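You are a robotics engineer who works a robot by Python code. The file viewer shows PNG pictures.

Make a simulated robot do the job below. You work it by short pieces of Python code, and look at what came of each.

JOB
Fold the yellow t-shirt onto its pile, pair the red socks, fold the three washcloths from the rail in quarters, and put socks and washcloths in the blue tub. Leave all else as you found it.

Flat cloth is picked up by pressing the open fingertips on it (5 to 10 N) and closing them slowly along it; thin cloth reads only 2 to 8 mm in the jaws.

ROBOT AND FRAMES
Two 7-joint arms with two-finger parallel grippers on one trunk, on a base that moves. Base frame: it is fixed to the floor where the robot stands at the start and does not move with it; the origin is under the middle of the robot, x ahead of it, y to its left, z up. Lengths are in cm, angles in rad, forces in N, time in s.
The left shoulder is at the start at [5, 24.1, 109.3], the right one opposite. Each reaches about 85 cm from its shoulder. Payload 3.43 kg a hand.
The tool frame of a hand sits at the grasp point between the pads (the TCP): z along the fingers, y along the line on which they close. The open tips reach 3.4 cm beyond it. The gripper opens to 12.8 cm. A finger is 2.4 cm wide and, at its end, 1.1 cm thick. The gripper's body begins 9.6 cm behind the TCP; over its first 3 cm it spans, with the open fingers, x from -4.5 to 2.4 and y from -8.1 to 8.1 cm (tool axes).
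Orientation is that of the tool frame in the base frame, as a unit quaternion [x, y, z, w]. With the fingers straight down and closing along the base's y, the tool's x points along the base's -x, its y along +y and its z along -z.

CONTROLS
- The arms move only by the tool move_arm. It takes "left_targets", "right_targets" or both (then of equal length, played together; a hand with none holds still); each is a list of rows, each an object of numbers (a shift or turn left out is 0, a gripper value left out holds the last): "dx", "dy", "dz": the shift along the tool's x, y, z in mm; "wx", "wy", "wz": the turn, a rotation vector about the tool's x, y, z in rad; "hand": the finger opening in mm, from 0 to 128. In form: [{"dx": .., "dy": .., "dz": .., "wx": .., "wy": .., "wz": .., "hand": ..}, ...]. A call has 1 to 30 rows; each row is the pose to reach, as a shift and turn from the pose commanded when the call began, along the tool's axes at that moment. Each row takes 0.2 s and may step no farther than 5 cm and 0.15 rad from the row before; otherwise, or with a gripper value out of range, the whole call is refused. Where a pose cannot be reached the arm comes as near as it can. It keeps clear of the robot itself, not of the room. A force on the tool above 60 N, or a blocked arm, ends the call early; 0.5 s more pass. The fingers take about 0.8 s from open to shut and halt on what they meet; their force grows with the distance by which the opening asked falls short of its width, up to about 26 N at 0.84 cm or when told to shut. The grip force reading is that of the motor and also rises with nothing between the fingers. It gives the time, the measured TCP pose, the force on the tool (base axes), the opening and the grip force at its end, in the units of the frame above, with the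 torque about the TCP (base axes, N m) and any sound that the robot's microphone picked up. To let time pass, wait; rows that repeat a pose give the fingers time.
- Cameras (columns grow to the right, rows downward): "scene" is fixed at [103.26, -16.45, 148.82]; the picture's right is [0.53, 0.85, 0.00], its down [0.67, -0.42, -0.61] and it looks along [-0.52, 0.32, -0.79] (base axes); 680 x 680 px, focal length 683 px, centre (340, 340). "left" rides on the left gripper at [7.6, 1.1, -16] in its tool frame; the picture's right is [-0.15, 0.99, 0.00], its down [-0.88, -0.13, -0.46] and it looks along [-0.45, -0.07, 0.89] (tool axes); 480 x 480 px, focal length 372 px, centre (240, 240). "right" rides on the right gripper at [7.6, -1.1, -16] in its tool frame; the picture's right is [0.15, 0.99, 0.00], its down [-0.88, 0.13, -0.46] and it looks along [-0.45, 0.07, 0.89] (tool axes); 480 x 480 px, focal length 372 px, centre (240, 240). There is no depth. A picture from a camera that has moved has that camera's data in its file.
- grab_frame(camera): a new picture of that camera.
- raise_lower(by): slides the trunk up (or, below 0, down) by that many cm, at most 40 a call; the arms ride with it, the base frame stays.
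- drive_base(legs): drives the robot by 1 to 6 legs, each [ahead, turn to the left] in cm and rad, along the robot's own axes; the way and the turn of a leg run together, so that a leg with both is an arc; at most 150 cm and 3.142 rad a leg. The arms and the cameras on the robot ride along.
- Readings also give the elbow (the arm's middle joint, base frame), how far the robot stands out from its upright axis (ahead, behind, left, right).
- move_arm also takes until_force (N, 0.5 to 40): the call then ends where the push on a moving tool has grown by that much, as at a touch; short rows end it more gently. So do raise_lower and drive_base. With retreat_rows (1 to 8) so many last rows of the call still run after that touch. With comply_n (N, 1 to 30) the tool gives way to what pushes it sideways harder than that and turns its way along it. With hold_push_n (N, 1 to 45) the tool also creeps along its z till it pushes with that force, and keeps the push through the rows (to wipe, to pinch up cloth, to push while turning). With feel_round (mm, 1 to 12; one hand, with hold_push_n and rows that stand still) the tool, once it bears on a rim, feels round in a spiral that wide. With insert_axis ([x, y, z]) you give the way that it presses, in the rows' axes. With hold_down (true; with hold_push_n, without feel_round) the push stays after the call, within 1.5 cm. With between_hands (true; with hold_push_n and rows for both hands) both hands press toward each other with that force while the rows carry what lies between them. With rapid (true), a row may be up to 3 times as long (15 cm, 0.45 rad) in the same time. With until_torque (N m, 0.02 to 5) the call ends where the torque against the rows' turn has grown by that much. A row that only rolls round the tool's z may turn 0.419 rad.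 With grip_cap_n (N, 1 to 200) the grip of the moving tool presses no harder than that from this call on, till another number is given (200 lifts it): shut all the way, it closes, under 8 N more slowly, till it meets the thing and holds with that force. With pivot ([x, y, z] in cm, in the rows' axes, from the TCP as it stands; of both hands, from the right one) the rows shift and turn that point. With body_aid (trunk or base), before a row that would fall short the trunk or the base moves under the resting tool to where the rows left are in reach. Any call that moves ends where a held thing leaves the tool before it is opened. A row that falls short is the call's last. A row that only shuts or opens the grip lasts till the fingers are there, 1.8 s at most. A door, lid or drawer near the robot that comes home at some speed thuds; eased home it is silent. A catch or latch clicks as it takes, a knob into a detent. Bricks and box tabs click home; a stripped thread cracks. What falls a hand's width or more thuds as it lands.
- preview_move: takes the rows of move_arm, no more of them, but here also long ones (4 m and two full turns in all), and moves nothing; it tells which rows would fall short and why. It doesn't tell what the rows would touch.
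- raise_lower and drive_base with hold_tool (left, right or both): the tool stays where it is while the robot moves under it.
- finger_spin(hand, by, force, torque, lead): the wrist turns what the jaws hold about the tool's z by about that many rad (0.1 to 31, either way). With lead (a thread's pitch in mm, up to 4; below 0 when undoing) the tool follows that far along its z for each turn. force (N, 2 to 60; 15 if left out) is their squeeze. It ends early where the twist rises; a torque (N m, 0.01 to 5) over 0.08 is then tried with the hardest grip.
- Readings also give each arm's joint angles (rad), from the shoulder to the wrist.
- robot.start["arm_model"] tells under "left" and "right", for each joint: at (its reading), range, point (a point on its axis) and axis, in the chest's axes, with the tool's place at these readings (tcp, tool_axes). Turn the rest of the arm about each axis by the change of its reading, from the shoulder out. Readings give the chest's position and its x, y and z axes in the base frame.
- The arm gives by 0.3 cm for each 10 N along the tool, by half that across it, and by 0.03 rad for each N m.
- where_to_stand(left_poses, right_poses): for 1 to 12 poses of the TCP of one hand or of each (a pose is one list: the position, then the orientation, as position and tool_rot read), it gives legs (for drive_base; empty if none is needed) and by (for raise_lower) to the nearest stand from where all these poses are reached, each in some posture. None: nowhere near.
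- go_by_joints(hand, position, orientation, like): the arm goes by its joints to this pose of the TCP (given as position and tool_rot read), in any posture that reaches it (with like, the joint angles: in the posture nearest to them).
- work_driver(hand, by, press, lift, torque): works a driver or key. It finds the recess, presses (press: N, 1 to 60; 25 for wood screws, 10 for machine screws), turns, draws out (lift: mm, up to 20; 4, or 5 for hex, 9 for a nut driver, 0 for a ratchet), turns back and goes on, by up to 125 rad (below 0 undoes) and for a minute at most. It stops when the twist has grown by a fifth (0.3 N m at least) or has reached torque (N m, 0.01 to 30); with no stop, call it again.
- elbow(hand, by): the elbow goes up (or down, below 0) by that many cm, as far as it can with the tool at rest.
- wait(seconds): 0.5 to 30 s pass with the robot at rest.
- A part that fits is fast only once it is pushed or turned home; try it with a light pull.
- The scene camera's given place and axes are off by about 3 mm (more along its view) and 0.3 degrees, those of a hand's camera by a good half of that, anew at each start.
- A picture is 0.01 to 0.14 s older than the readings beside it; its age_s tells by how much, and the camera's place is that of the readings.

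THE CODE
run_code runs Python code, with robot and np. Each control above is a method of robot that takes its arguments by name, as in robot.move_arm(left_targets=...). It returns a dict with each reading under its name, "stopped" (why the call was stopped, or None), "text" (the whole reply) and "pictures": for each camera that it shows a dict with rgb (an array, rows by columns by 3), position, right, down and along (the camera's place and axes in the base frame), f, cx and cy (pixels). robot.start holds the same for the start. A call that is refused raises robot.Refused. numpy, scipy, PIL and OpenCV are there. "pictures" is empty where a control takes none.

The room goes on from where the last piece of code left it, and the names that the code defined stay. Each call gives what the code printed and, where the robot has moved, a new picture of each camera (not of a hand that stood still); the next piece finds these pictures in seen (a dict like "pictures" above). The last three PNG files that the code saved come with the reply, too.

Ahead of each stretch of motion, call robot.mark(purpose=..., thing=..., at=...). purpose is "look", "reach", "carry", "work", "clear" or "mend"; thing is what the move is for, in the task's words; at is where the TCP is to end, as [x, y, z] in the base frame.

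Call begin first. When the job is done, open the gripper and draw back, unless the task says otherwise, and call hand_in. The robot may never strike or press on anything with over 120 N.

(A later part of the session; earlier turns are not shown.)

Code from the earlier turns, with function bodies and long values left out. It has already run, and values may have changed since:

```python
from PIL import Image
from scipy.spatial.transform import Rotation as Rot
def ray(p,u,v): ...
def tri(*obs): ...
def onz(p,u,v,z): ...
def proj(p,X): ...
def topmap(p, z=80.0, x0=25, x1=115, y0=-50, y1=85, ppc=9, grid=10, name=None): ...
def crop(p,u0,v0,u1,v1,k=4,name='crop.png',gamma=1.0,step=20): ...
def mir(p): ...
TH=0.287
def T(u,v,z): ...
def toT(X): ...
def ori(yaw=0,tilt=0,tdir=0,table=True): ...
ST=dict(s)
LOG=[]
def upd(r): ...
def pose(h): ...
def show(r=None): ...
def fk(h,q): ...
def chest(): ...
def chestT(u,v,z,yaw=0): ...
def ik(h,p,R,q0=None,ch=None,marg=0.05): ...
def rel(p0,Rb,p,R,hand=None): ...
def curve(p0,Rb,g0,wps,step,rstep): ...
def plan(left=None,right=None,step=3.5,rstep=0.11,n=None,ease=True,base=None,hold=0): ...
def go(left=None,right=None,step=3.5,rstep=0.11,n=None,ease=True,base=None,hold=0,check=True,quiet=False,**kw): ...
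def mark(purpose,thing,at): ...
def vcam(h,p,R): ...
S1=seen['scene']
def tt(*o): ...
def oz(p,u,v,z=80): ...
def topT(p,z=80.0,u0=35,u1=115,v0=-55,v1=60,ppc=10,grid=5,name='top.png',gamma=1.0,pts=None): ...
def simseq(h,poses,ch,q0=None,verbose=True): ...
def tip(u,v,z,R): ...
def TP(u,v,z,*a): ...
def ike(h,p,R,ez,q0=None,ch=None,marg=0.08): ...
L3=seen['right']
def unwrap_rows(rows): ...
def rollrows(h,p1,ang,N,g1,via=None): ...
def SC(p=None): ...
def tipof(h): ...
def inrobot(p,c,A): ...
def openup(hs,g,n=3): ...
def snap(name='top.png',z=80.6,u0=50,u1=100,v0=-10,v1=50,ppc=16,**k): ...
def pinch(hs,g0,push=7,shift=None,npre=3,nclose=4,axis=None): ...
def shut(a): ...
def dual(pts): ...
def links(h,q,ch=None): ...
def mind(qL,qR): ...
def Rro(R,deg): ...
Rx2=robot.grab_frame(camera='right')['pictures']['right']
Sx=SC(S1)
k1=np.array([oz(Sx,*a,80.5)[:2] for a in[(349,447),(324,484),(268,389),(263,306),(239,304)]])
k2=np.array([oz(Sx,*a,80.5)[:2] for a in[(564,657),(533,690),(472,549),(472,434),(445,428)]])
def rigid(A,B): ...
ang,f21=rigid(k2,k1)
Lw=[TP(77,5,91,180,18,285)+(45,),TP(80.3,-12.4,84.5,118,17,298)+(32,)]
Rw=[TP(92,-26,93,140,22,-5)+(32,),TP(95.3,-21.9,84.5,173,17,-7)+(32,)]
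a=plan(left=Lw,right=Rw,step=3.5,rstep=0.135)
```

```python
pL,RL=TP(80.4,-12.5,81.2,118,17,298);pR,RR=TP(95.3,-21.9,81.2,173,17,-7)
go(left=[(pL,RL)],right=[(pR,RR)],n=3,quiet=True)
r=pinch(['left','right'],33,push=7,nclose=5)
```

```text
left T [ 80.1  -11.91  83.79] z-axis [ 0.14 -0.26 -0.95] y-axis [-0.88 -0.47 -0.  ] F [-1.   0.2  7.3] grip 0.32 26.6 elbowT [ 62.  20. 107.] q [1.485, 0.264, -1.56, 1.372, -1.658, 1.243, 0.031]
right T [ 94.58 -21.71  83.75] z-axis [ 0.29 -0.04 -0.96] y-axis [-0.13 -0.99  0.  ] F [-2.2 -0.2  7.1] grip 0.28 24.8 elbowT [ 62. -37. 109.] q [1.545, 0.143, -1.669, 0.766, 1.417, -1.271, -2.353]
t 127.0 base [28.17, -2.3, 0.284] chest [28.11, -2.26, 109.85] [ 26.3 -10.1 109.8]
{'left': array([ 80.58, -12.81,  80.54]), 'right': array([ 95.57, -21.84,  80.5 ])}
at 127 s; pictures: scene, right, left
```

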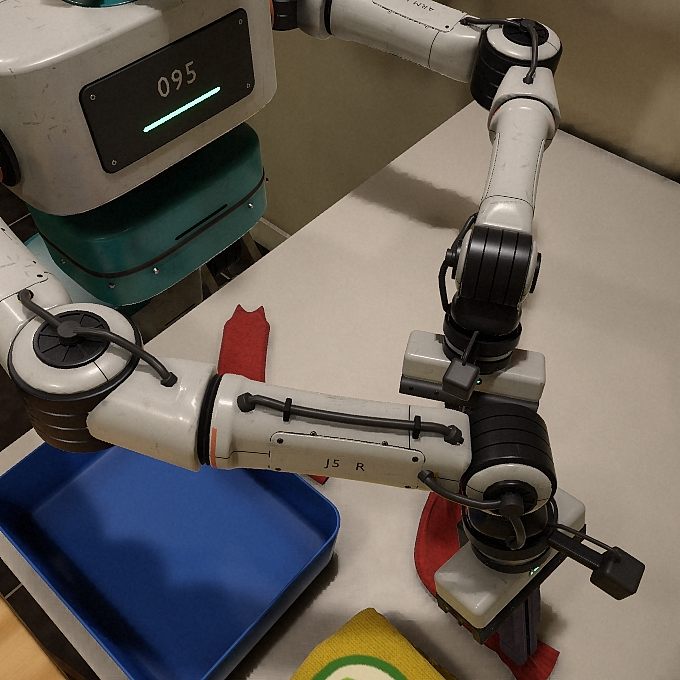

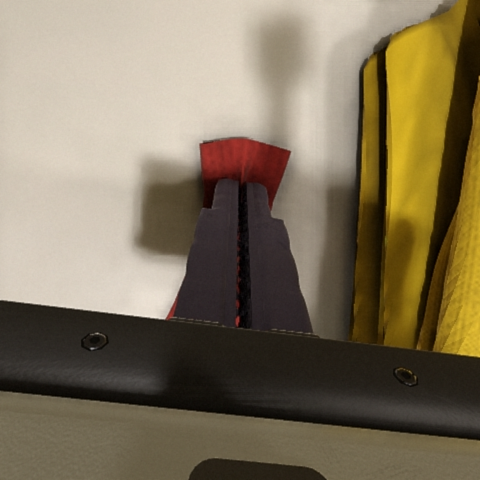

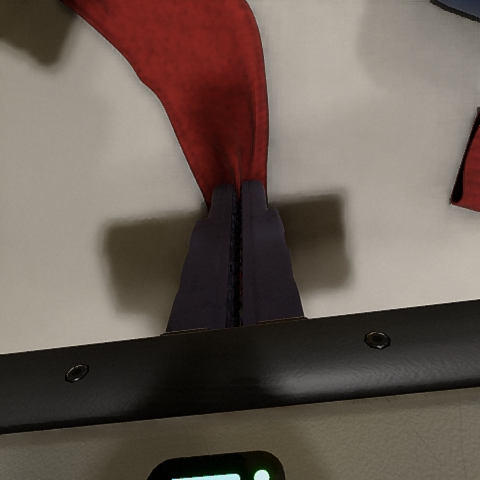

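```python
tL0,tR0=tipof('left'),tipof('right');RL0,RR0=pose('left')[1],pose('right')[1]
def sockpose(frac,dz,off=(0,0)):
    out=[]
    c0=(tL0[:2]+tR0[:2])/2;c1=f21(c0);th=np.radians(ang)*frac;Rz=Rot.from_rotvec([0,0,th]);M=Rz.as_matrix()[:2,:2]
    for t0,R_ in((tL0,RL0),(tR0,RR0)):
        xy=c0+(c1-c0)*frac+M@(t0[:2]-c0)+off;R=Rz*R_;out.append((tip(xy[0],xy[1],t0[2]+dz,R),R))
    return out
W=[sockpose(0.03,3.5),sockpose(0.4,6.5,(2,1)),sockpose(1,6,(8,0))]
mark('carry','red socks',sockpose(1,0.6)[1][0])
go(left=[w[0] for w in W],right=[w[1] for w in W],step=2.6,quiet=True)
r=upd(robot.drive_base(legs=[[-8,0]]));show(r);print(tipof('left'),tipof('right'),f21(tL0[:2]),f21(tR0[:2]))
```

```text
left T [ 49.55 -13.75  89.44] z-axis [ 0.2  -0.21 -0.96] y-axis [-0.74 -0.67 -0.  ] F [ 0.7  0.6 -0.2] grip 0.32 26.2 elbowT [ 54.  20. 112.] q [1.653, 0.26, -1.543, 2.196, -1.744, 1.433, 1.122]
right T [ 66.03 -19.81  89.45] z-axis [ 0.29  0.04 -0.96] y-axis [ 0.12 -0.99 -0.  ] F [-0.4  0.5  0.7] grip 0.24 24.5 elbowT [ 50. -49. 113.] q [1.709, 0.574, -1.649, 1.916, 1.4, -1.428, -1.901]
t 131.3 base [20.5, -4.68, 0.285] chest [20.53, -4.52, 109.5] [ 18.4 -10.1 109.5]
[ 50.22480595 -14.47892746  86.18736221] [ 67.01472789 -19.69102731  86.19726308] [ 50.25169154 -14.48632189] [ 66.99923421 -19.55023147]
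at 132 s; pictures: scene, right, left
```

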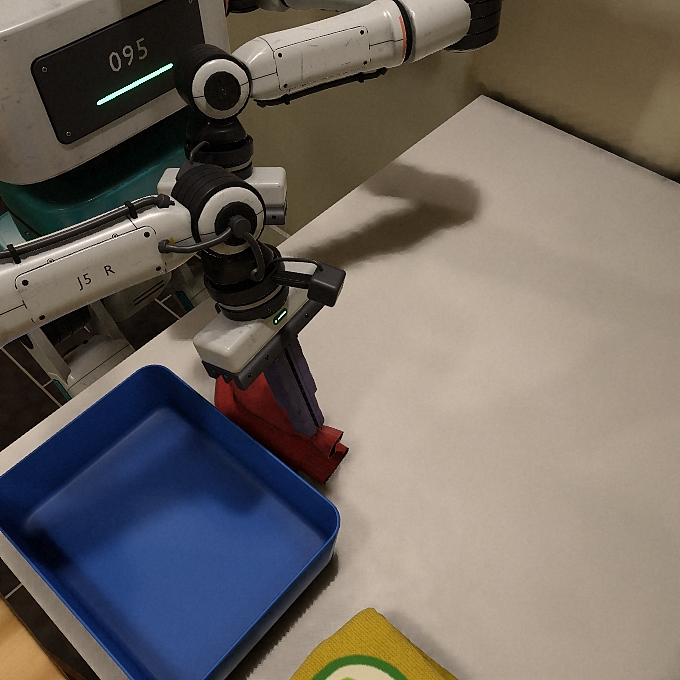

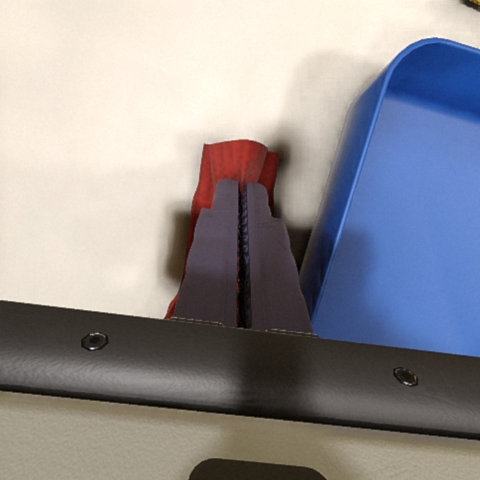

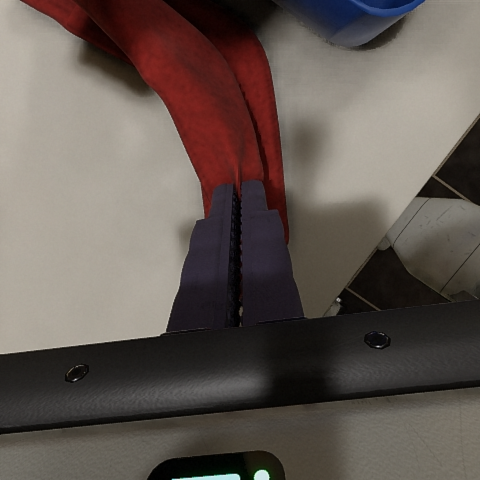

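```python
W=[sockpose(1,3.2,(-0.5,-1.4)),sockpose(1,1.6,(-0.25,-0.7)),sockpose(1,0.55)]
go(left=[w[0] for w in W],right=[w[1] for w in W],step=1.3,quiet=True)
mark('clear','red socks',sockpose(1,12,(0,3))[1][0])
openup(['left','right'],34,3)
W=[sockpose(1,4),sockpose(1,11,(0,2))]
go(left=[w[0] for w in W],right=[w[1] for w in W],step=3)
topT(robot.grab_frame(camera='left')['pictures']['left'],z=81,u0=40,u1=74,v0=-30,v1=-2,ppc=24,grid=2,name='c1.png',gamma=0.6)
topT(robot.grab_frame(camera='right')['pictures']['right'],z=81,u0=40,u1=74,v0=-30,v1=-2,ppc=24,grid=2,name='c2.png')
```

```text
left T [ 49.62 -11.75  94.79] z-axis [ 0.2  -0.22 -0.95] y-axis [-0.74 -0.67 -0.  ] F [ 0.3 -0.4 -1. ] grip 3.39 0.0 elbowT [ 53.  22. 115.] q [1.731, 0.333, -1.412, 2.22, -1.588, 1.501, 1.073]
right T [ 66.07 -17.62  94.72] z-axis [ 0.29  0.04 -0.96] y-axis [ 0.12 -0.99  0.  ] F [-0.1 -0.1  1.3] grip 3.36 0.0 elbowT [ 51. -47. 116.] q [1.791, 0.499, -1.578, 1.85, 1.504, -1.515, -1.906]
t 141.5 base [20.46, -4.69, 0.285] chest [20.52, -4.53, 109.46] [ 18.4 -10.2 109.5]
at 141 s; pictures: scene, right, left, c1.png, c2.png
```

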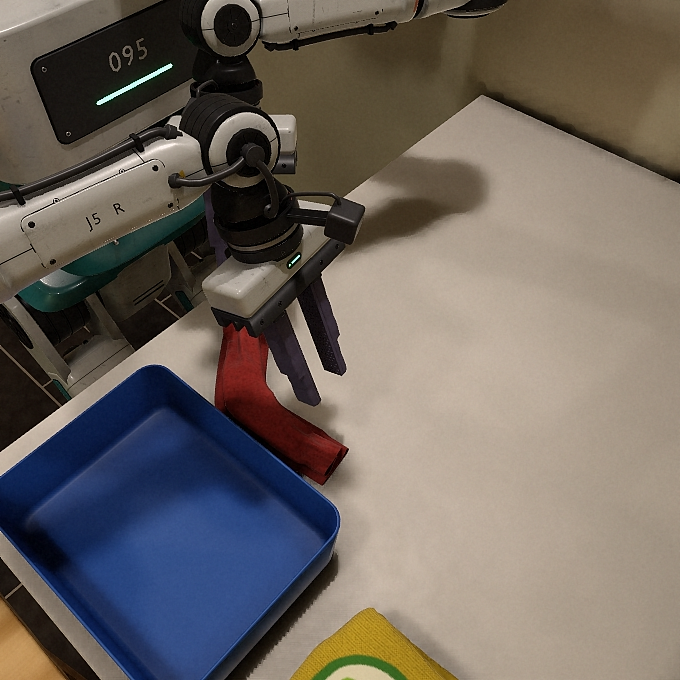

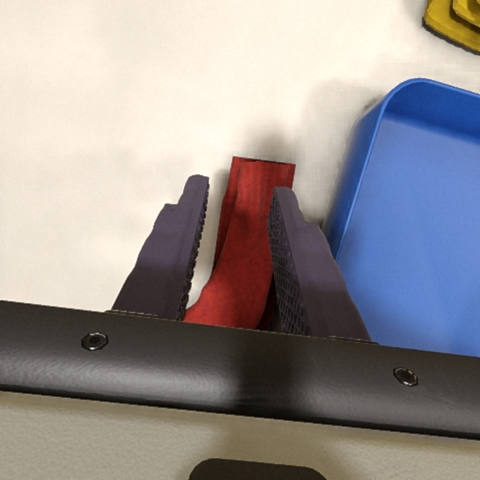

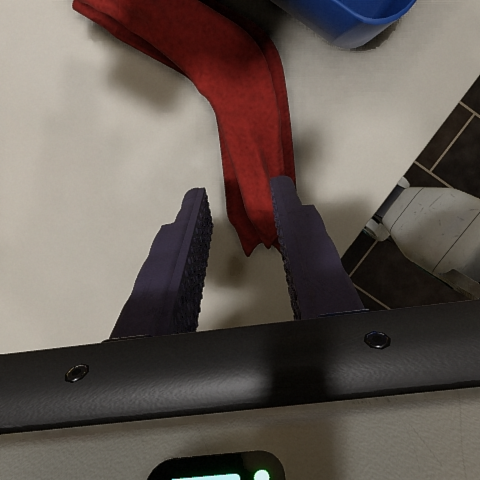

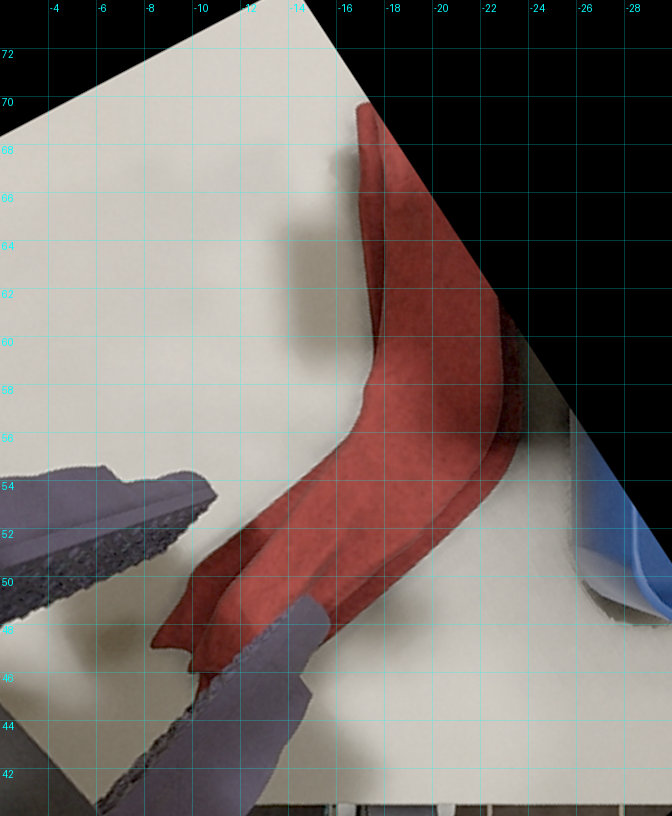

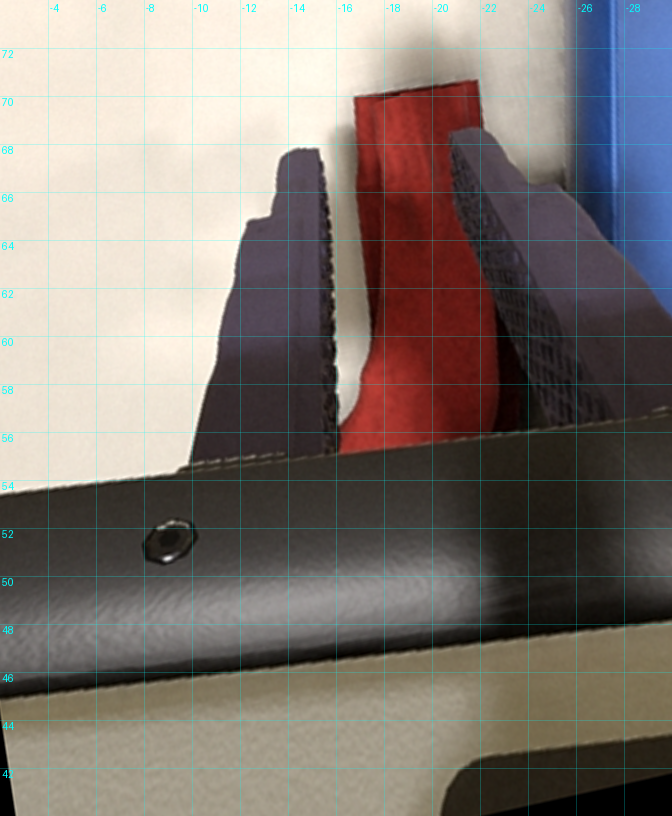

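```python
def lookori(az,tilt): return ori(180+az,tilt,az)
def TPR(u,v,z,R): return tip(u,v,z,R),R
Rw=[TP(64,-32,103,160,35,-40)+(80,),TPR(48,-62,113,lookori(-105,84))+(128,)]
simseq('right',[w[:2] for w in Rw],chest())
a=plan(right=Rw,step=4,rstep=0.135);print(len(a['right_targets']),robot.preview_move(**a)['text'])
mark('look','rail with washcloths',Rw[-1][0])
go(right=Rw,step=4,rstep=0.135)
```

```text
right [ 62.5 -30.7 105.8] err 0.00 elbow [ 46. -51. 122.] maxv -48 [ 2.09  0.65 -1.59  2.06  1.52 -1.93 -1.49]
right [ 48.9 -58.7 113.4] err 21.02 elbow [ 34. -41. 138.] maxv -41 [ 2.86  0.24 -2.52  2.46  2.04 -1.96 -0.27]
18 right hand would fall short: row 14, 15, 16, 17, 18 (row 14: joint 3, 6 at its end (1 is at the shoulder); short by 1.7 cm and 0.087 rad; another posture of the arm reaches the last pose; with body_aid the robot looks for a place from which the rows are in reach)
Traceback (most recent call last):
  File "code63", line 8, in <module>
    go(right=Rw,step=4,rstep=0.135)
    ~~^^^^^^^^^^^^^^^^^^^^^^^^^^^^^
  File "code6", line 97, in go
    if 'every row is in reach' not in t: raise Exception('preview: '+t)
                                         ^^^^^^^^^^^^^^^^^^^^^^^^^^^^^^
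Exception: preview: right hand would fall short: row 14, 15, 16, 17, 18 (row 14: joint 3, 6 at its end (1 is at the shoulder); short by 1.7 cm and 0.087 rad; another posture of the arm reaches the last pose; with body_aid the robot looks for a place from which the rows are in reach)
at 141 s; pictures: scene
```

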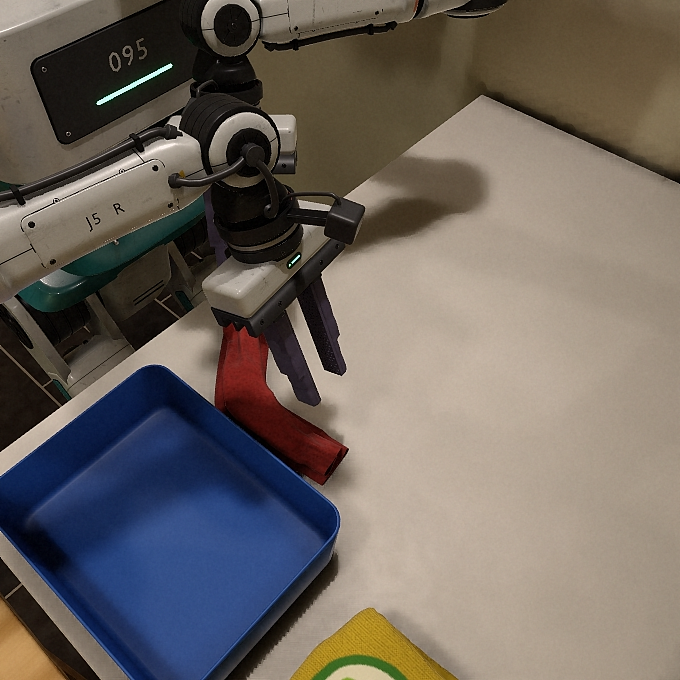

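```python
Rw=[TP(70,-36,100,165,40,-30)+(80,),TPR(66,-76,118,lookori(-72,100))+(128,)]
Lw=[TP(62,0,98,160,35,0)+(80,),TPR(80,16,118,lookori(12,100))+(128,)]
simseq('right',[w[:2] for w in Rw],chest());simseq('left',[w[:2] for w in Lw],chest())
a=plan(left=Lw,right=Rw,step=4,rstep=0.135);print(len(a['right_targets']),robot.preview_move(**a)['text'])
mark('look','rail with washcloths',Rw[-1][0])
go(left=Lw,right=Rw,step=4,rstep=0.135)
```

```text
right [ 68.1 -34.9 102.6] err 0.00 elbow [ 44. -55. 119.] maxv -49 [ 1.99  0.81 -1.66  2.09  1.24 -1.75 -1.69]
right [ 65.  -72.8 117.4] err 0.00 elbow [ 31. -64. 113.] maxv -57 [ 2.09  1.37 -2.03  1.92 -0.07 -1.78 -1.62]
left [ 60.    0.  100.8] err 0.00 elbow [ 49.  30. 118.] maxv 30 [ 1.88  0.6  -1.45  2.28 -1.79  1.69  1.3 ]
left [ 76.7  15.3 117.4] err 3.02 elbow [ 39.  30. 131.] maxv 38 [ 2.56  0.57 -2.52  2.19 -2.81  1.41  2.21]
17 left hand would fall short: row 16, 17 (row 16: joint 3, 5 at its end (1 is at the shoulder); short by 0.9 cm and 0.052 rad; another posture of the arm reaches the last pose; with body_aid the robot looks for a place from which the rows are in reach)
Traceback (most recent call last):
  File "code64", line 7, in <module>
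    go(left=Lw,right=Rw,step=4,rstep=0.135)
    ~~^^^^^^^^^^^^^^^^^^^^^^^^^^^^^^^^^^^^^
  File "code6", line 97, in go
    if 'every row is in reach' not in t: raise Exception('preview: '+t)
                                         ^^^^^^^^^^^^^^^^^^^^^^^^^^^^^^
Exception: preview: left hand would fall short: row 16, 17 (row 16: joint 3, 5 at its end (1 is at the shoulder); short by 0.9 cm and 0.052 rad; another posture of the arm reaches the last pose; with body_aid the robot looks for a place from which the rows are in reach)
at 141 s; pictures: scene
```

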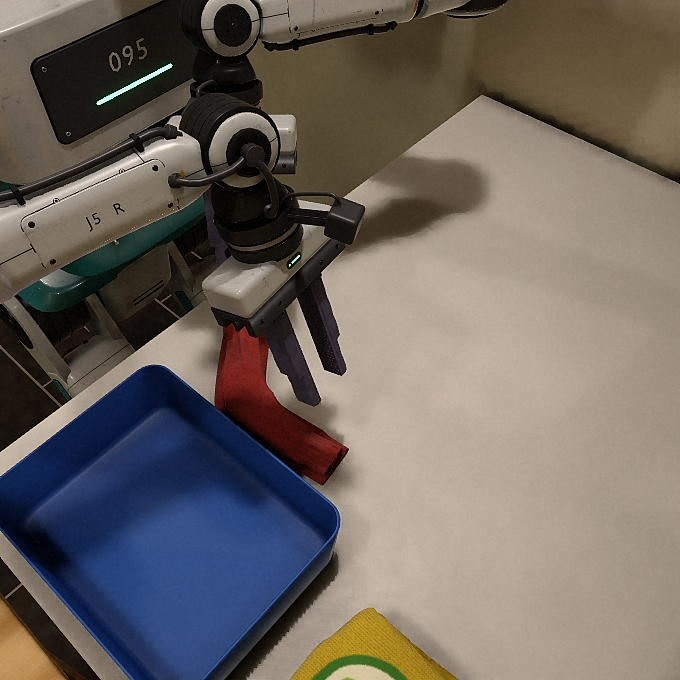

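```python
go(right=Rw,step=4,rstep=0.135)
V1=robot.grab_frame(camera='right')['pictures']['right']
Image.fromarray(V1['rgb'][:360]).resize((1200,900),Image.LANCZOS).save('c1.png')
```

```text
left T [ 49.63 -11.76  94.75] z-axis [ 0.2  -0.22 -0.95] y-axis [-0.74 -0.67 -0.  ] F [ 0.  -0.2 -1.4] grip 3.39 0.0 elbowT [ 53.  22. 115.] q [1.73, 0.333, -1.415, 2.22, -1.592, 1.499, 1.073]
right T [ 65.2  -72.7  117.61] z-axis [ 0.31 -0.94  0.17] y-axis [-0.95 -0.31  0.  ] F [ 0.5 -1.2  4. ] grip 12.63 0.1 elbowT [ 31. -64. 113.] q [2.112, 1.358, -2.054, 1.915, -0.063, -1.78, -1.616]
t 145.4 base [20.46, -4.69, 0.285] chest [20.51, -4.53, 109.56] [ 18.4 -10.2 109.6]
at 145 s; pictures: scene, right, c1.png
```

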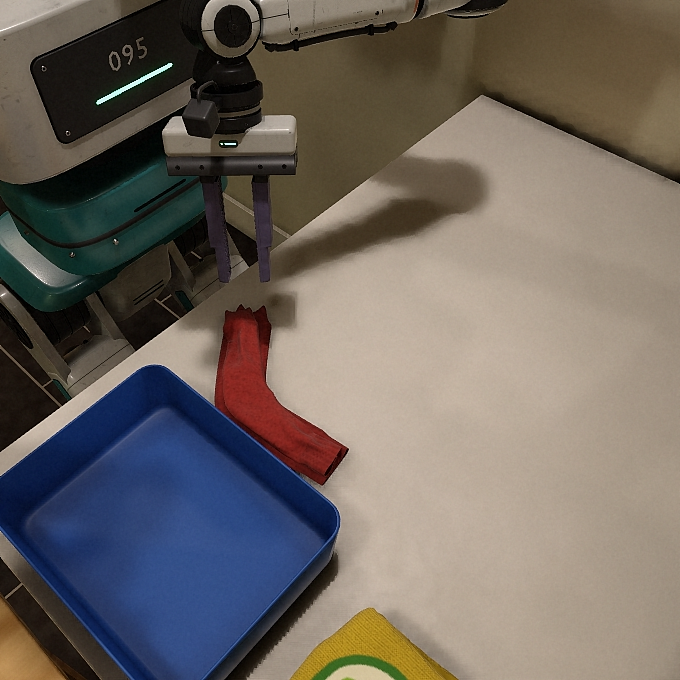

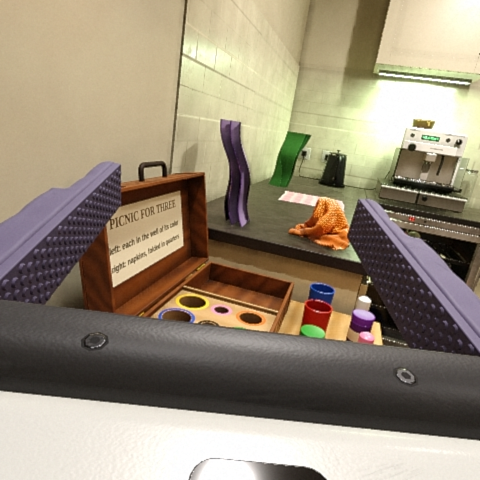

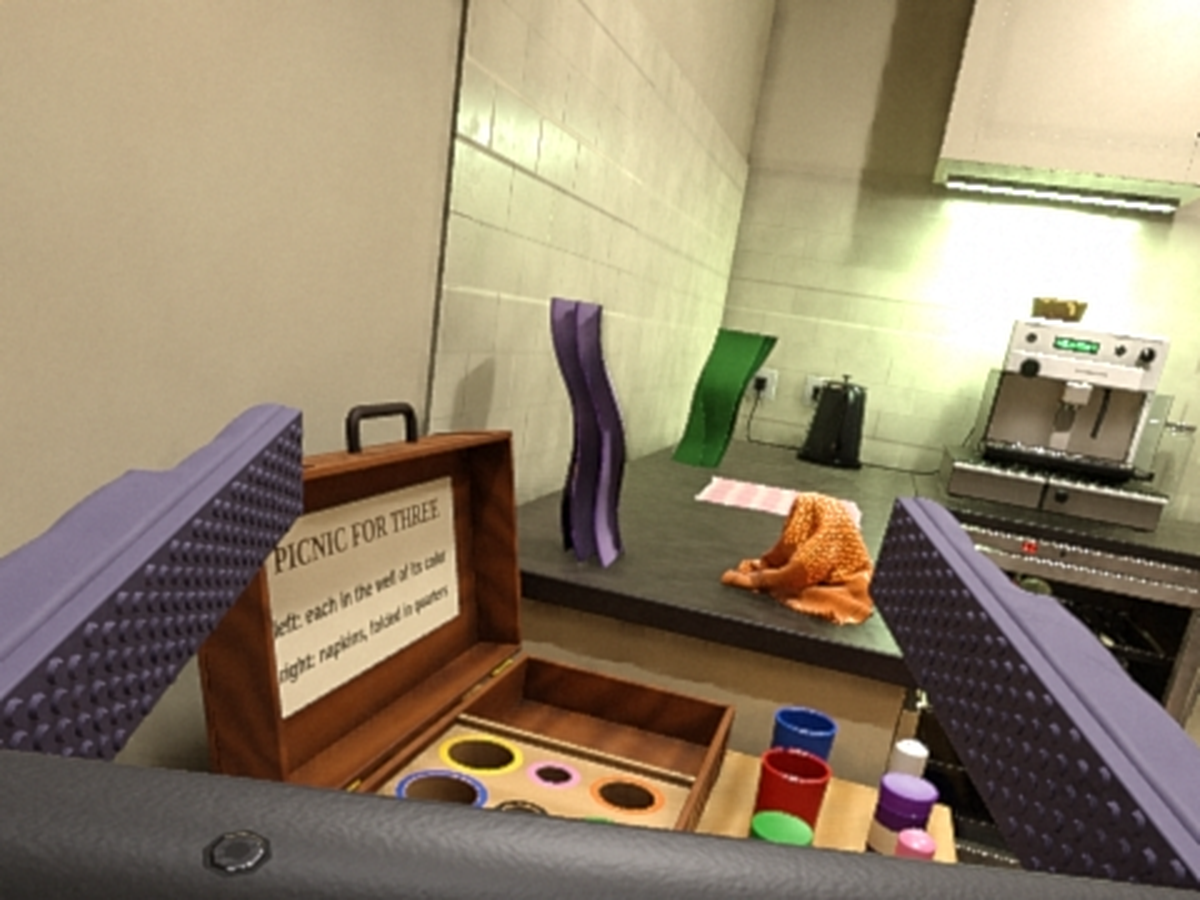

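```python
Rw=[TPR(35,-97,114,lookori(-133,80))]
simseq('right',Rw,chest())
mark('look','rail with washcloths',Rw[-1][0])
go(right=Rw,step=4,rstep=0.135)
V2=robot.grab_frame(camera='right')['pictures']['right']
Image.fromarray(V2['rgb'][:360]).resize((1200,900),Image.LANCZOS).save('c1.png')
```

```text
right [ 37.3 -94.6 114.6] err 0.08 elbow [ 30. -64. 105.] maxv -64 [ 0.69  1.31 -0.02  1.15 -0.51 -1.91 -2.06]
left T [ 49.62 -11.76  94.75] z-axis [ 0.2  -0.22 -0.95] y-axis [-0.74 -0.67 -0.  ] F [ 0.6 -0.3 -1.3] grip 3.39 0.0 elbowT [ 53.  22. 115.] q [1.742, 0.335, -1.422, 2.22, -1.587, 1.489, 1.073]
right T [ 37.23 -94.57 114.66] z-axis [-0.67 -0.72 -0.17] y-axis [-0.73  0.68  0.  ] F [-2.   2.3  6. ] grip 12.63 0.1 elbowT [ 35. -61. 100.] q [0.794, 1.049, 0.314, 1.157, -0.979, -1.719, -2.272]
t 151.0 base [20.46, -4.69, 0.285] chest [20.5, -4.53, 109.53] [ 18.4 -10.1 109.5]
at 151 s; pictures: scene, right, c1.png
```

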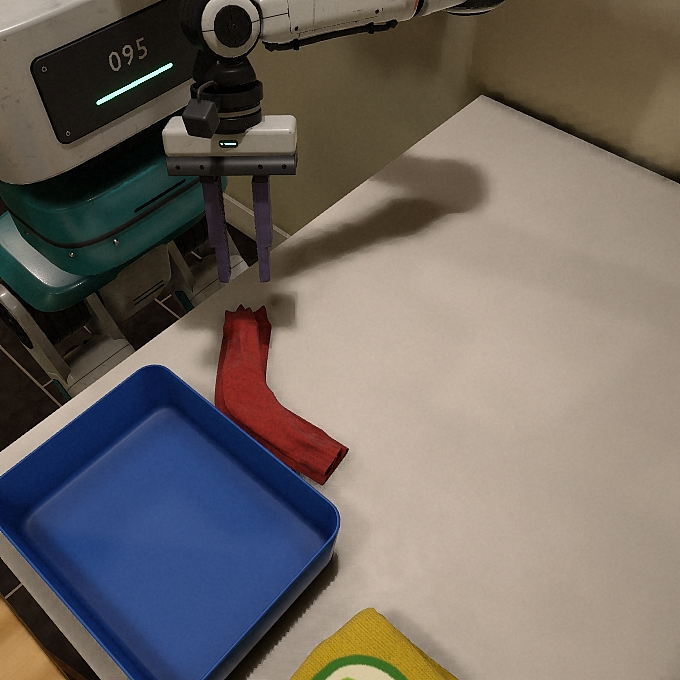

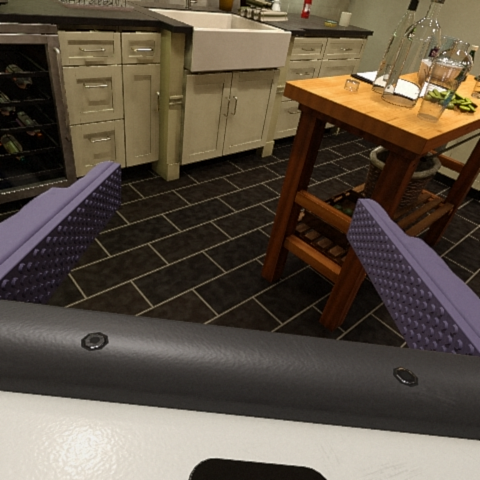

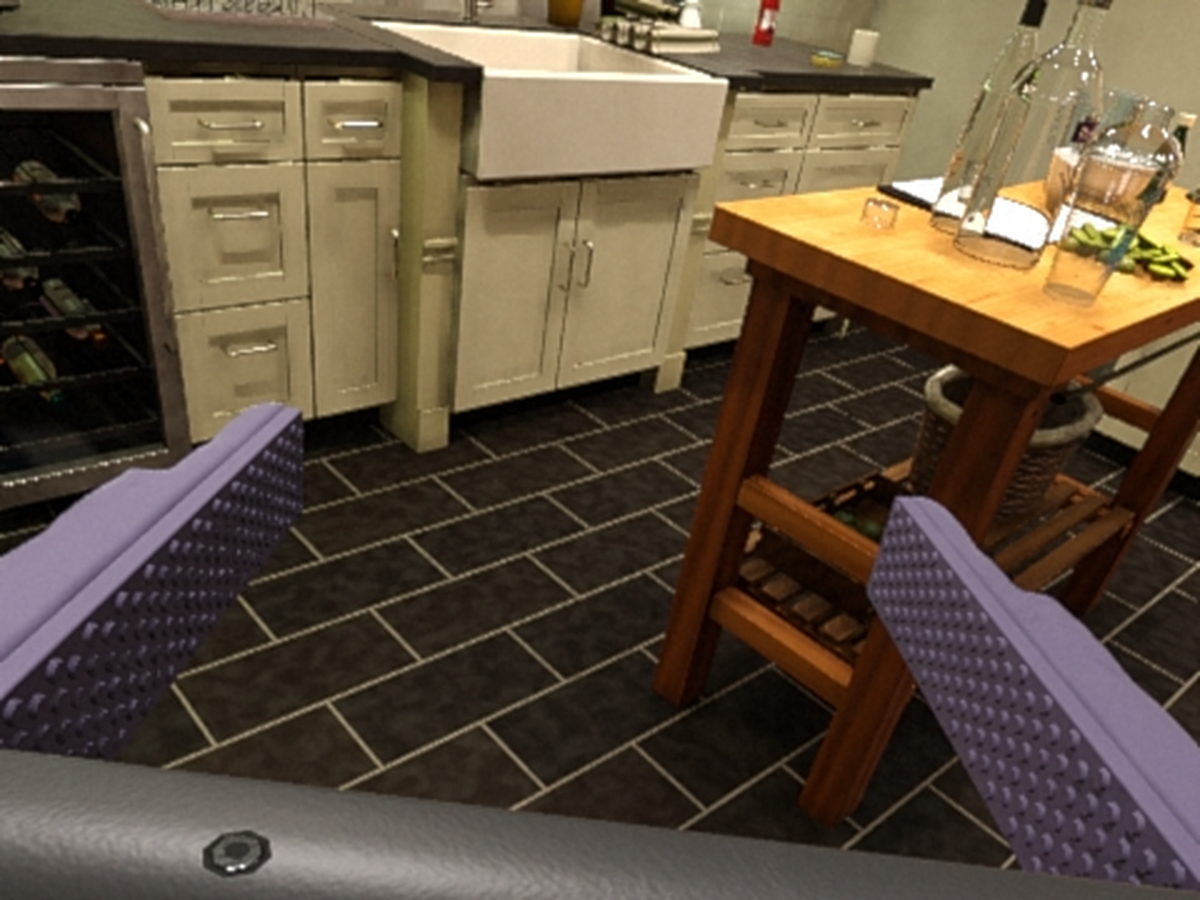

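```python
for n,(u,v) in dict(leg1=(272,282),leg2=(332,330),cab=(170,181),cab2=(268,157),cab3=(335,135),wallR=(450,185)).items(): print(n,oz(V2,u,v,0))
for z in (85,90): print(z,oz(V2,286,82,z),oz(V2,426,140,z),oz(V2,480,120,z))
print(toT(V2['position']))
```

```text
leg1 [ -67.9 -163.5    0. ]
leg2 [ -69.  -126.4    0. ]
cab [ -78.8 -272.     0. ]
cab2 [-172.3 -270.7    0. ]
cab3 [-276.8 -278.8   -0. ]
wallR [-285.8 -162.9   -0. ]
85 [ -86.7 -197.    85. ] [ -86.6 -130.2   85. ] [-141.5 -131.2   85. ]
90 [ -69.7 -182.9   90. ] [ -69.7 -124.5   90. ] [-117.7 -125.4   90. ]
[ 47.94818166 -84.86415248 124.76      ]
at 151 s; pictures: none, as the robot has not moved
```

```python
mark('look','rail with washcloths',T(-15,-92,114))
r=upd(robot.drive_base(legs=[[0,-0.6]]));show(r)
V3=robot.grab_frame(camera='right')['pictures']['right']
Image.fromarray(V3['rgb'][:360]).resize((1200,900),Image.LANCZOS).save('c1.png')
```

```text
left T [ 43.16 -29.16  94.75] z-axis [ 0.04 -0.29 -0.95] y-axis [-0.99 -0.14 -0.  ] F [-0.1  0.  -1.3] grip 3.39 0.2 elbowT [ 65.  -3. 115.] q [1.742, 0.335, -1.422, 2.222, -1.587, 1.489, 1.075]
right T [-13.99 -90.41 114.63] z-axis [-0.96 -0.21 -0.17] y-axis [-0.22  0.98  0.  ] F [0.1 2.8 5.6] grip 12.63 0.1 elbowT [  3. -62. 100.] q [0.798, 1.049, 0.311, 1.154, -0.979, -1.719, -2.271]
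t 153.3 base [20.5, -4.54, -0.312] chest [20.5, -4.55, 109.53] [ 18.4 -10.2 109.5]
at 153 s; pictures: scene, right, left, c1.png
```

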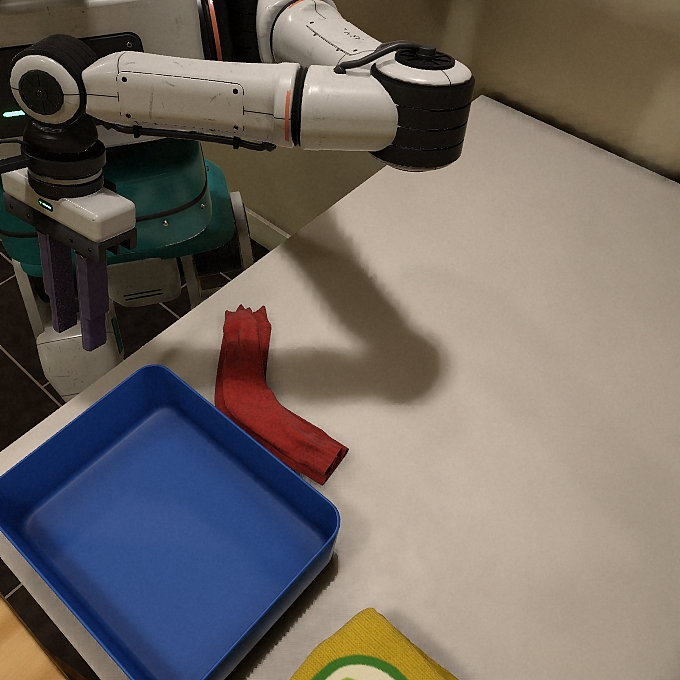

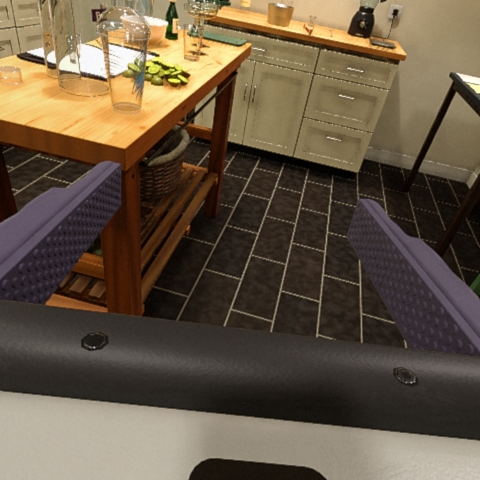

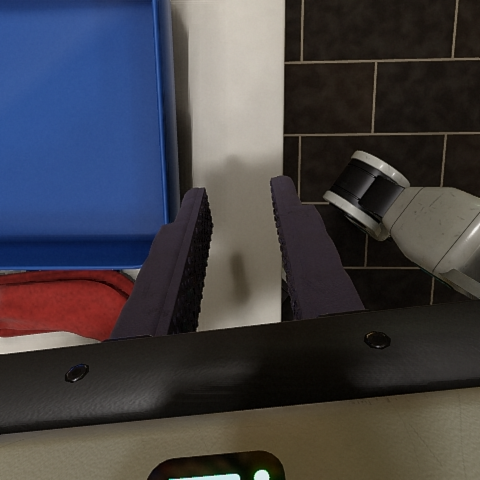

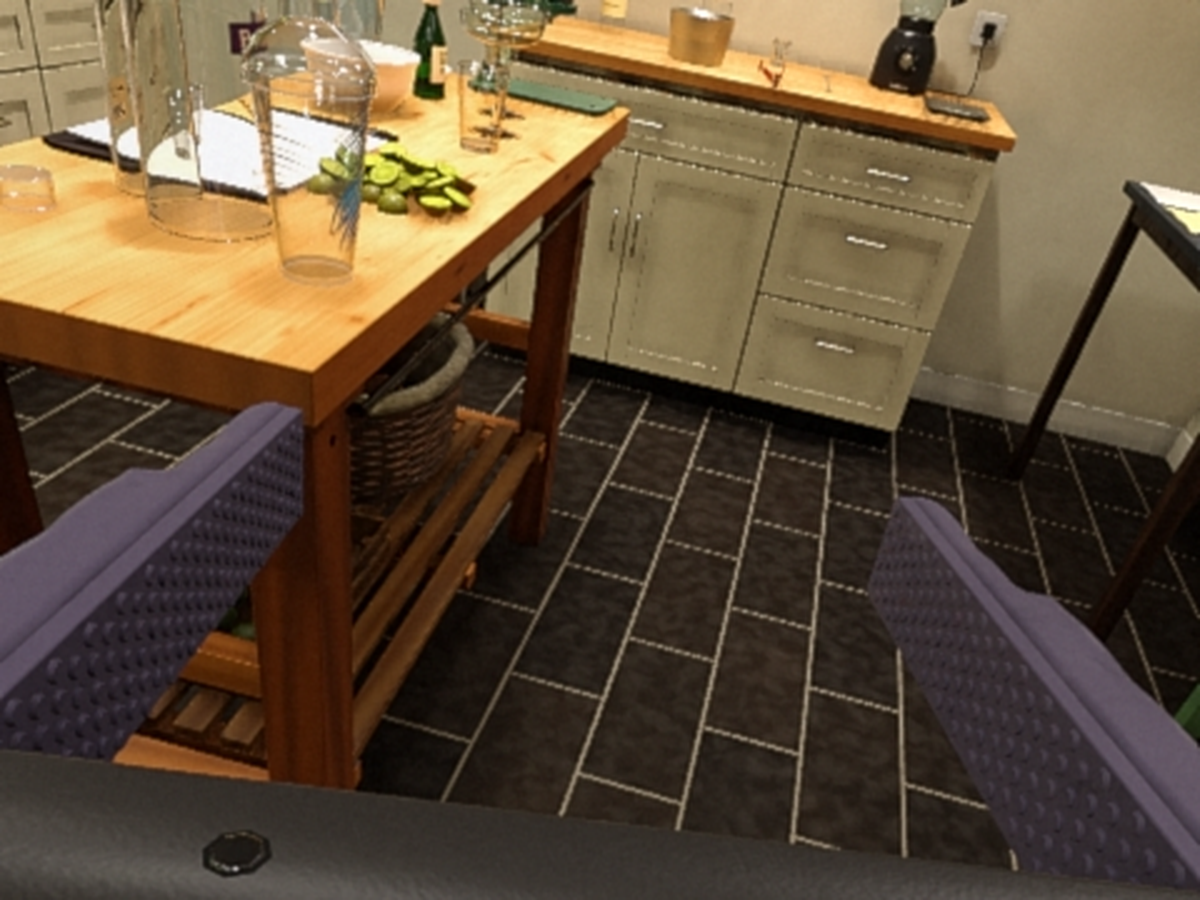

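```python
for n,(u,v) in dict(leg1=(405,190),leg2=(437,255),green=(476,290),corner=(467,185)).items(): print(n,oz(V3,u,v,0))
mark('look','rail with washcloths',T(-57,-56,114))
r=upd(robot.drive_base(legs=[[0,-0.65]]));show(r)
V4=robot.grab_frame(camera='right')['pictures']['right']
Image.fromarray(V4['rgb'][:360]).resize((1200,900),Image.LANCZOS).save('c1.png')
```

```text
leg1 [-286.    -4.8    0. ]
leg2 [-203.4    5.     0. ]
green [-178.    21.5    0. ]
corner [-326.6   52.7    0. ]
left T [ 26.46 -40.34  94.74] z-axis [-0.15 -0.26 -0.95] y-axis [-0.87  0.5  -0.  ] F [ 0.1  0.1 -0.9] grip 3.39 0.0 elbowT [ 60. -33. 115.] q [1.742, 0.333, -1.424, 2.22, -1.587, 1.489, 1.075]
right T [-56.07 -54.25 114.6 ] z-axis [-0.89  0.42 -0.17] y-axis [0.42 0.91 0.  ] F [0.6 1.9 4.5] grip 12.63 0.1 elbowT [-25. -42. 100.] q [0.798, 1.049, 0.311, 1.154, -0.979, -1.719, -2.269]
t 155.6 base [20.79, -4.4, -0.971] chest [20.52, -4.54, 109.53] [ 18.4 -10.2 109.5]
at 156 s; pictures: scene, right, left, c1.png
```

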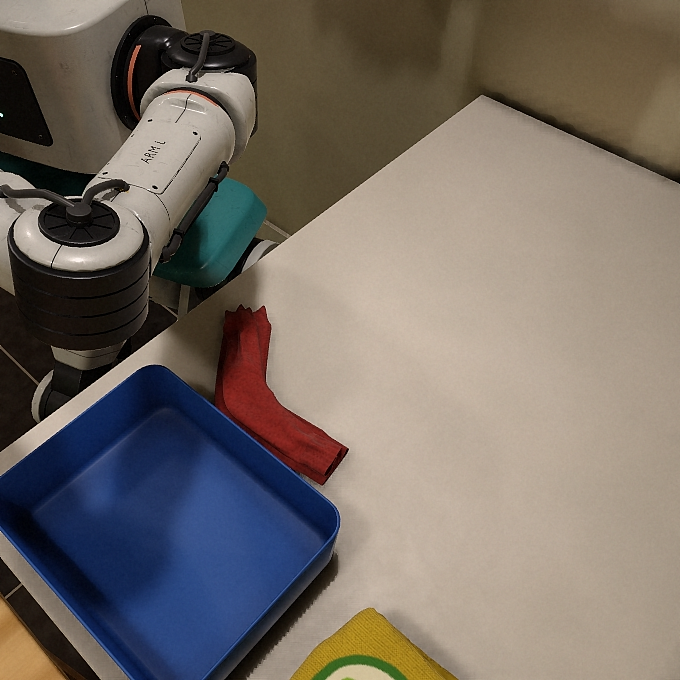

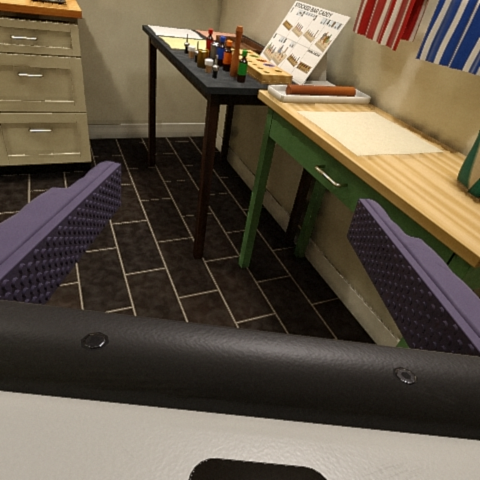

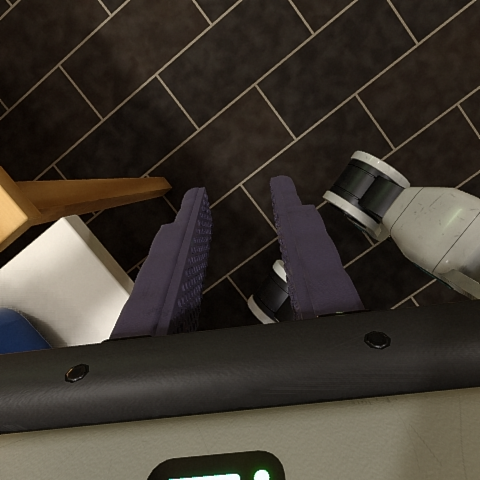

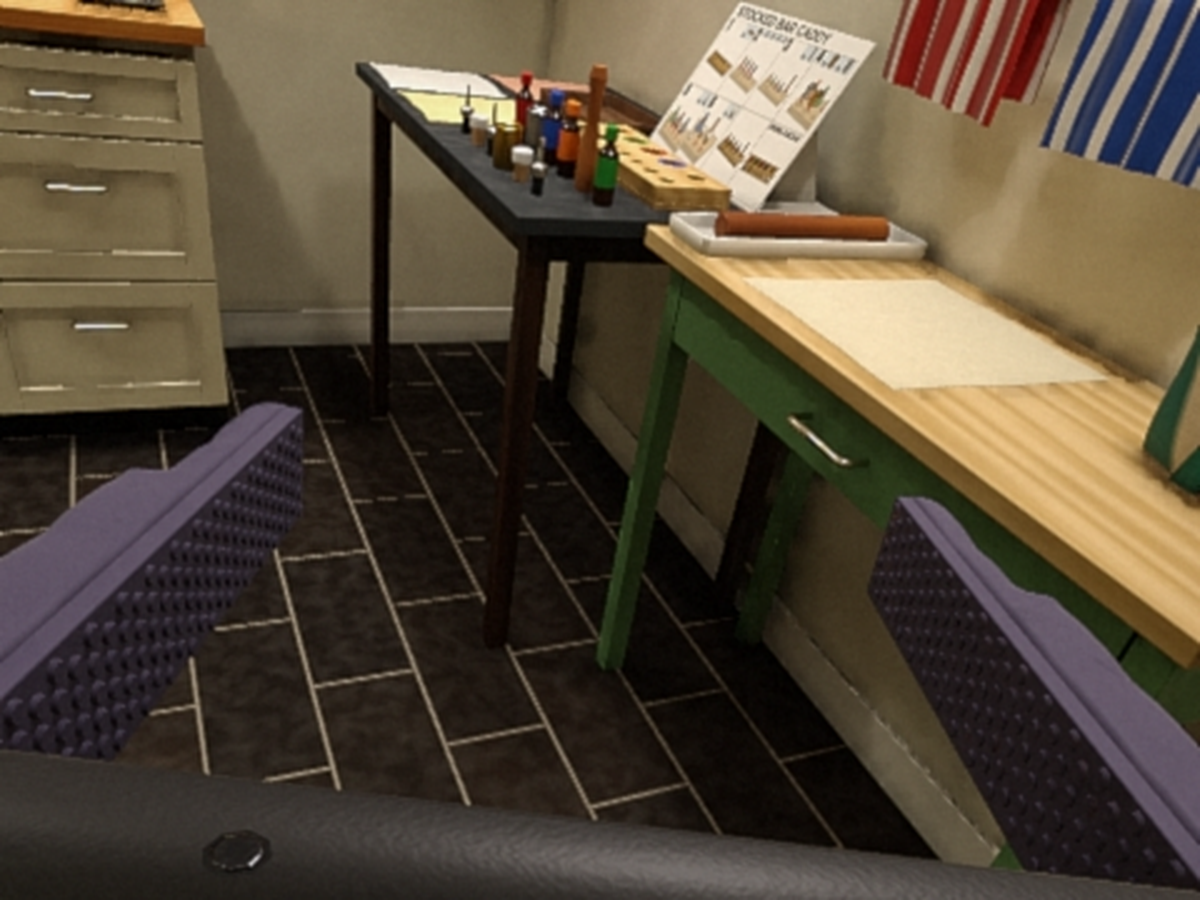

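```python
def onv(p,u,v,vv):
    o,d=ray(p,u,v);o=toT(o);d=toT(d);return (o+d*(vv-o[1])/d[1]).round(1)
def onu(p,u,v,uu):
    o,d=ray(p,u,v);o=toT(o);d=toT(d);return (o+d*(uu-o[0])/d[0]).round(1)
for n,(u,v) in dict(gleg=(245,268),gleg2=(300,257),bleg=(198,258),base=(380,345)).items(): print(n,oz(V4,u,v,0))
for z in (76,80,84,88): print(z,[oz(V4,u,v,z).tolist() for u,v in[(259,91),(479,262),(370,103),(466,157),(298,111),(358,155),(445,151),(375,112)]])
for vv in (42,48): print(vv,[onv(V4,u,v,vv).tolist() for u,v in[(354,31),(396,50),(417,58),(479,73)]])
print(toT(V4['position']))
```

```text
gleg [-166.8   15.1    0. ]
gleg2 [-167.5   49.     0. ]
bleg [-179.9   -5.8    0. ]
base [-105.3   53.2    0. ]
76 [[-207.1, 27.7, 76.0], [-79.5, 24.9, 76.0], [-192.4, 84.9, 76.0], [-130.1, 82.4, 76.0], [-180.3, 33.9, 76.0], [-136.7, 33.1, 76.0], [-136.1, 77.1, 76.0], [-179.5, 77.3, 76.0]]
80 [[-193.7, 20.4, 80.0], [-76.6, 17.8, 80.0], [-180.2, 72.9, 80.0], [-123.0, 70.6, 80.0], [-169.1, 26.1, 80.0], [-129.1, 25.3, 80.0], [-128.4, 65.7, 80.0], [-168.3, 65.9, 80.0]]
84 [[-180.2, 13.1, 84.0], [-73.6, 10.7, 84.0], [-168.0, 60.9, 84.0], [-115.9, 58.8, 84.0], [-157.8, 18.3, 84.0], [-121.4, 17.5, 84.0], [-120.8, 54.4, 84.0], [-157.1, 54.5, 84.0]]
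88 [[-166.8, 5.8, 88.0], [-70.6, 3.6, 88.0], [-155.7, 48.9, 88.0], [-108.7, 47.0, 88.0], [-146.6, 10.4, 88.0], [-113.7, 9.8, 88.0], [-113.2, 43.0, 88.0], [-146.0, 43.1, 88.0]]
42 [[-168.8, 42.0, 109.8], [-145.5, 42.0, 108.6], [-136.0, 42.0, 108.4], [-114.1, 42.0, 110.0]]
48 [[-176.1, 48.0, 109.0], [-151.4, 48.0, 107.7], [-141.3, 48.0, 107.5], [-118.2, 48.0, 109.1]]
[-43.40527973 -61.46716352 124.7       ]
at 156 s; pictures: none, as the robot has not moved
```

```python
def head(): return ST['robot x, y, heading'][2]
def toR(X):
    c,A=chest();X=np.asarray(X,float)-np.array([c[0],c[1],0]);return X@A
def RP(x,y,z,yaw=0,tilt=0,tdir=0,R=None,ch=None):
    """tip pose in the robot's own axes"""
    c,A=ch or chest();hd=np.arctan2(A[1,0],A[0,0]);Rz=Rot.from_rotvec([0,0,hd])
    R=Rz*(R if R is not None else ori(yaw,tilt,tdir,table=False))
    return Rz.apply([x,y,z])+np.array([c[0],c[1],0])-R.apply([0,0,3.4]),R
Sx=SC()
for n,(u,v,z) in dict(tealRear=(266,210,79),tealRearTop=(232,180,81),tealFront=(205,287,76),hip=(275,245,70)).items():
    X=onz(Sx,u,v,z);print(n,toT(X).round(1),toR(X).round(1))
print(LOG[-1]['stands out'])
Rw=[RP(52,-62,117,180-55,95,-55),RP(66,-12,120,180+10,98,10)]
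simseq('right',Rw,chest())
print(robot.preview_move(**plan(right=Rw,step=4.4,rstep=0.135))['text'])
```

```text
tealRear [32.6  6.2 79. ] [-11.2  18.6  79. ]
tealRearTop [25.5  6.1 81. ] [-13.2  11.8  81. ]
tealFront [35.2 -8.9 76. ] [ 4.1 16.4 76. ]
hip [31.9  7.9 70. ] [-13.   18.4  70. ]
[41.0, 28.0, 38.0, 92.0]
right [-22.4 -76.1 116.7] err 0.00 elbow [-19. -42.  91.] maxv -41 [ 0.55  0.74  0.12  2.03 -0.41 -1.36 -2.51]
right [ 25.9 -73.7 119.5] err 0.00 elbow [ -3. -48.  92.] maxv -42 [ 0.9   0.28 -0.46  2.01 -0.01 -1.09 -2.61]
every row is in reach
at 156 s; pictures: scene
```

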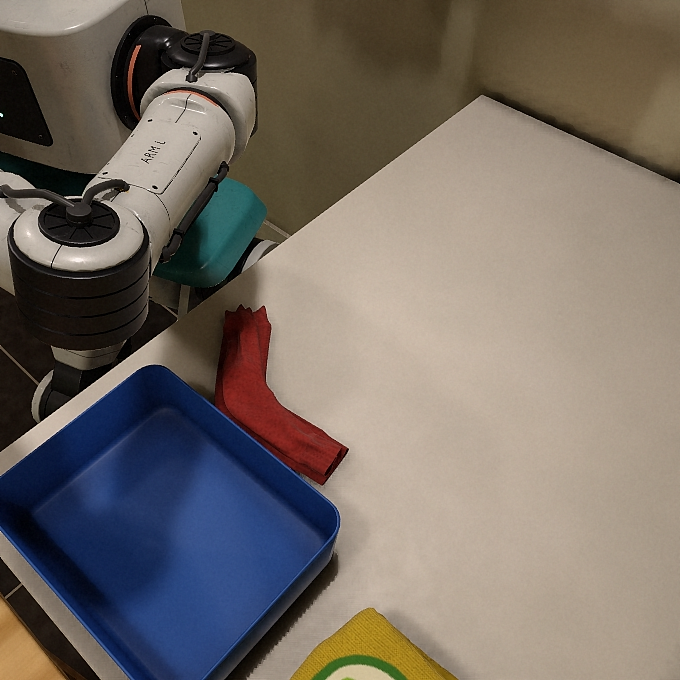

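```python
def baseT():
    c,A=chest();return toT(c)[:2].round(1),round(np.degrees(np.arctan2(A[1,0],A[0,0])-TH),1)
def simdrive(legs):
    p,h=baseT();p=np.array(p);h=np.radians(h)
    for d,t in legs:
        if abs(t)<1e-6: p=p+d*np.array([np.cos(h),np.sin(h)])
        else: p=p+d/t*np.array([np.sin(h+t)-np.sin(h),-np.cos(h+t)+np.cos(h)])
        h+=t;print(p.round(1),round(np.degrees(h),1))
legs=[[-14,0],[42,-1.42],[62,-0.36]]
simdrive(legs)
Rw=[RP(54,-52,119,180-48,100,-48)]
mark('reach','washcloths on the rail',T(-108,-8,119))
go(right=Rw,step=4.4,rstep=0.135,quiet=True)
r=upd(robot.drive_base(legs=legs));show(r);print(baseT())
V5=robot.grab_frame(camera='right')['pictures']['right']
Image.fromarray(V5['rgb'][:360]).resize((1200,900),Image.LANCZOS).save('c1.png')
```

```text
[14.1  3.1] -71.9
[ -0.8 -32.5] -153.3
[-59.9 -49.9] -173.9
left T [-91.13 -51.01  94.7 ] z-axis [-0.22  0.2  -0.95] y-axis [ 0.67  0.74 -0.  ] F [-0.2 -0.7 -0.1] grip 3.39 0.0 elbowT [-91. -85. 115.] q [1.74, 0.332, -1.424, 2.22, -1.588, 1.489, 1.077]
right T [-116.22   -5.41  118.43] z-axis [-0.73  0.67  0.17] y-axis [0.68 0.74 0.  ] F [-0.8  1.2  3.3] grip 12.63 0.0 elbowT [-85.  -9.  91.] q [0.627, 0.661, -0.087, 2.147, -0.506, -1.426, -2.494]
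t 166.7 base [-43.21, -64.71, -2.759] chest [-43.4, -64.63, 109.59] [-59.9 -49.7 109.6]
(array([-59.9, -49.7]), np.float64(-174.5))
at 167 s; pictures: scene, right, left, c1.png
```

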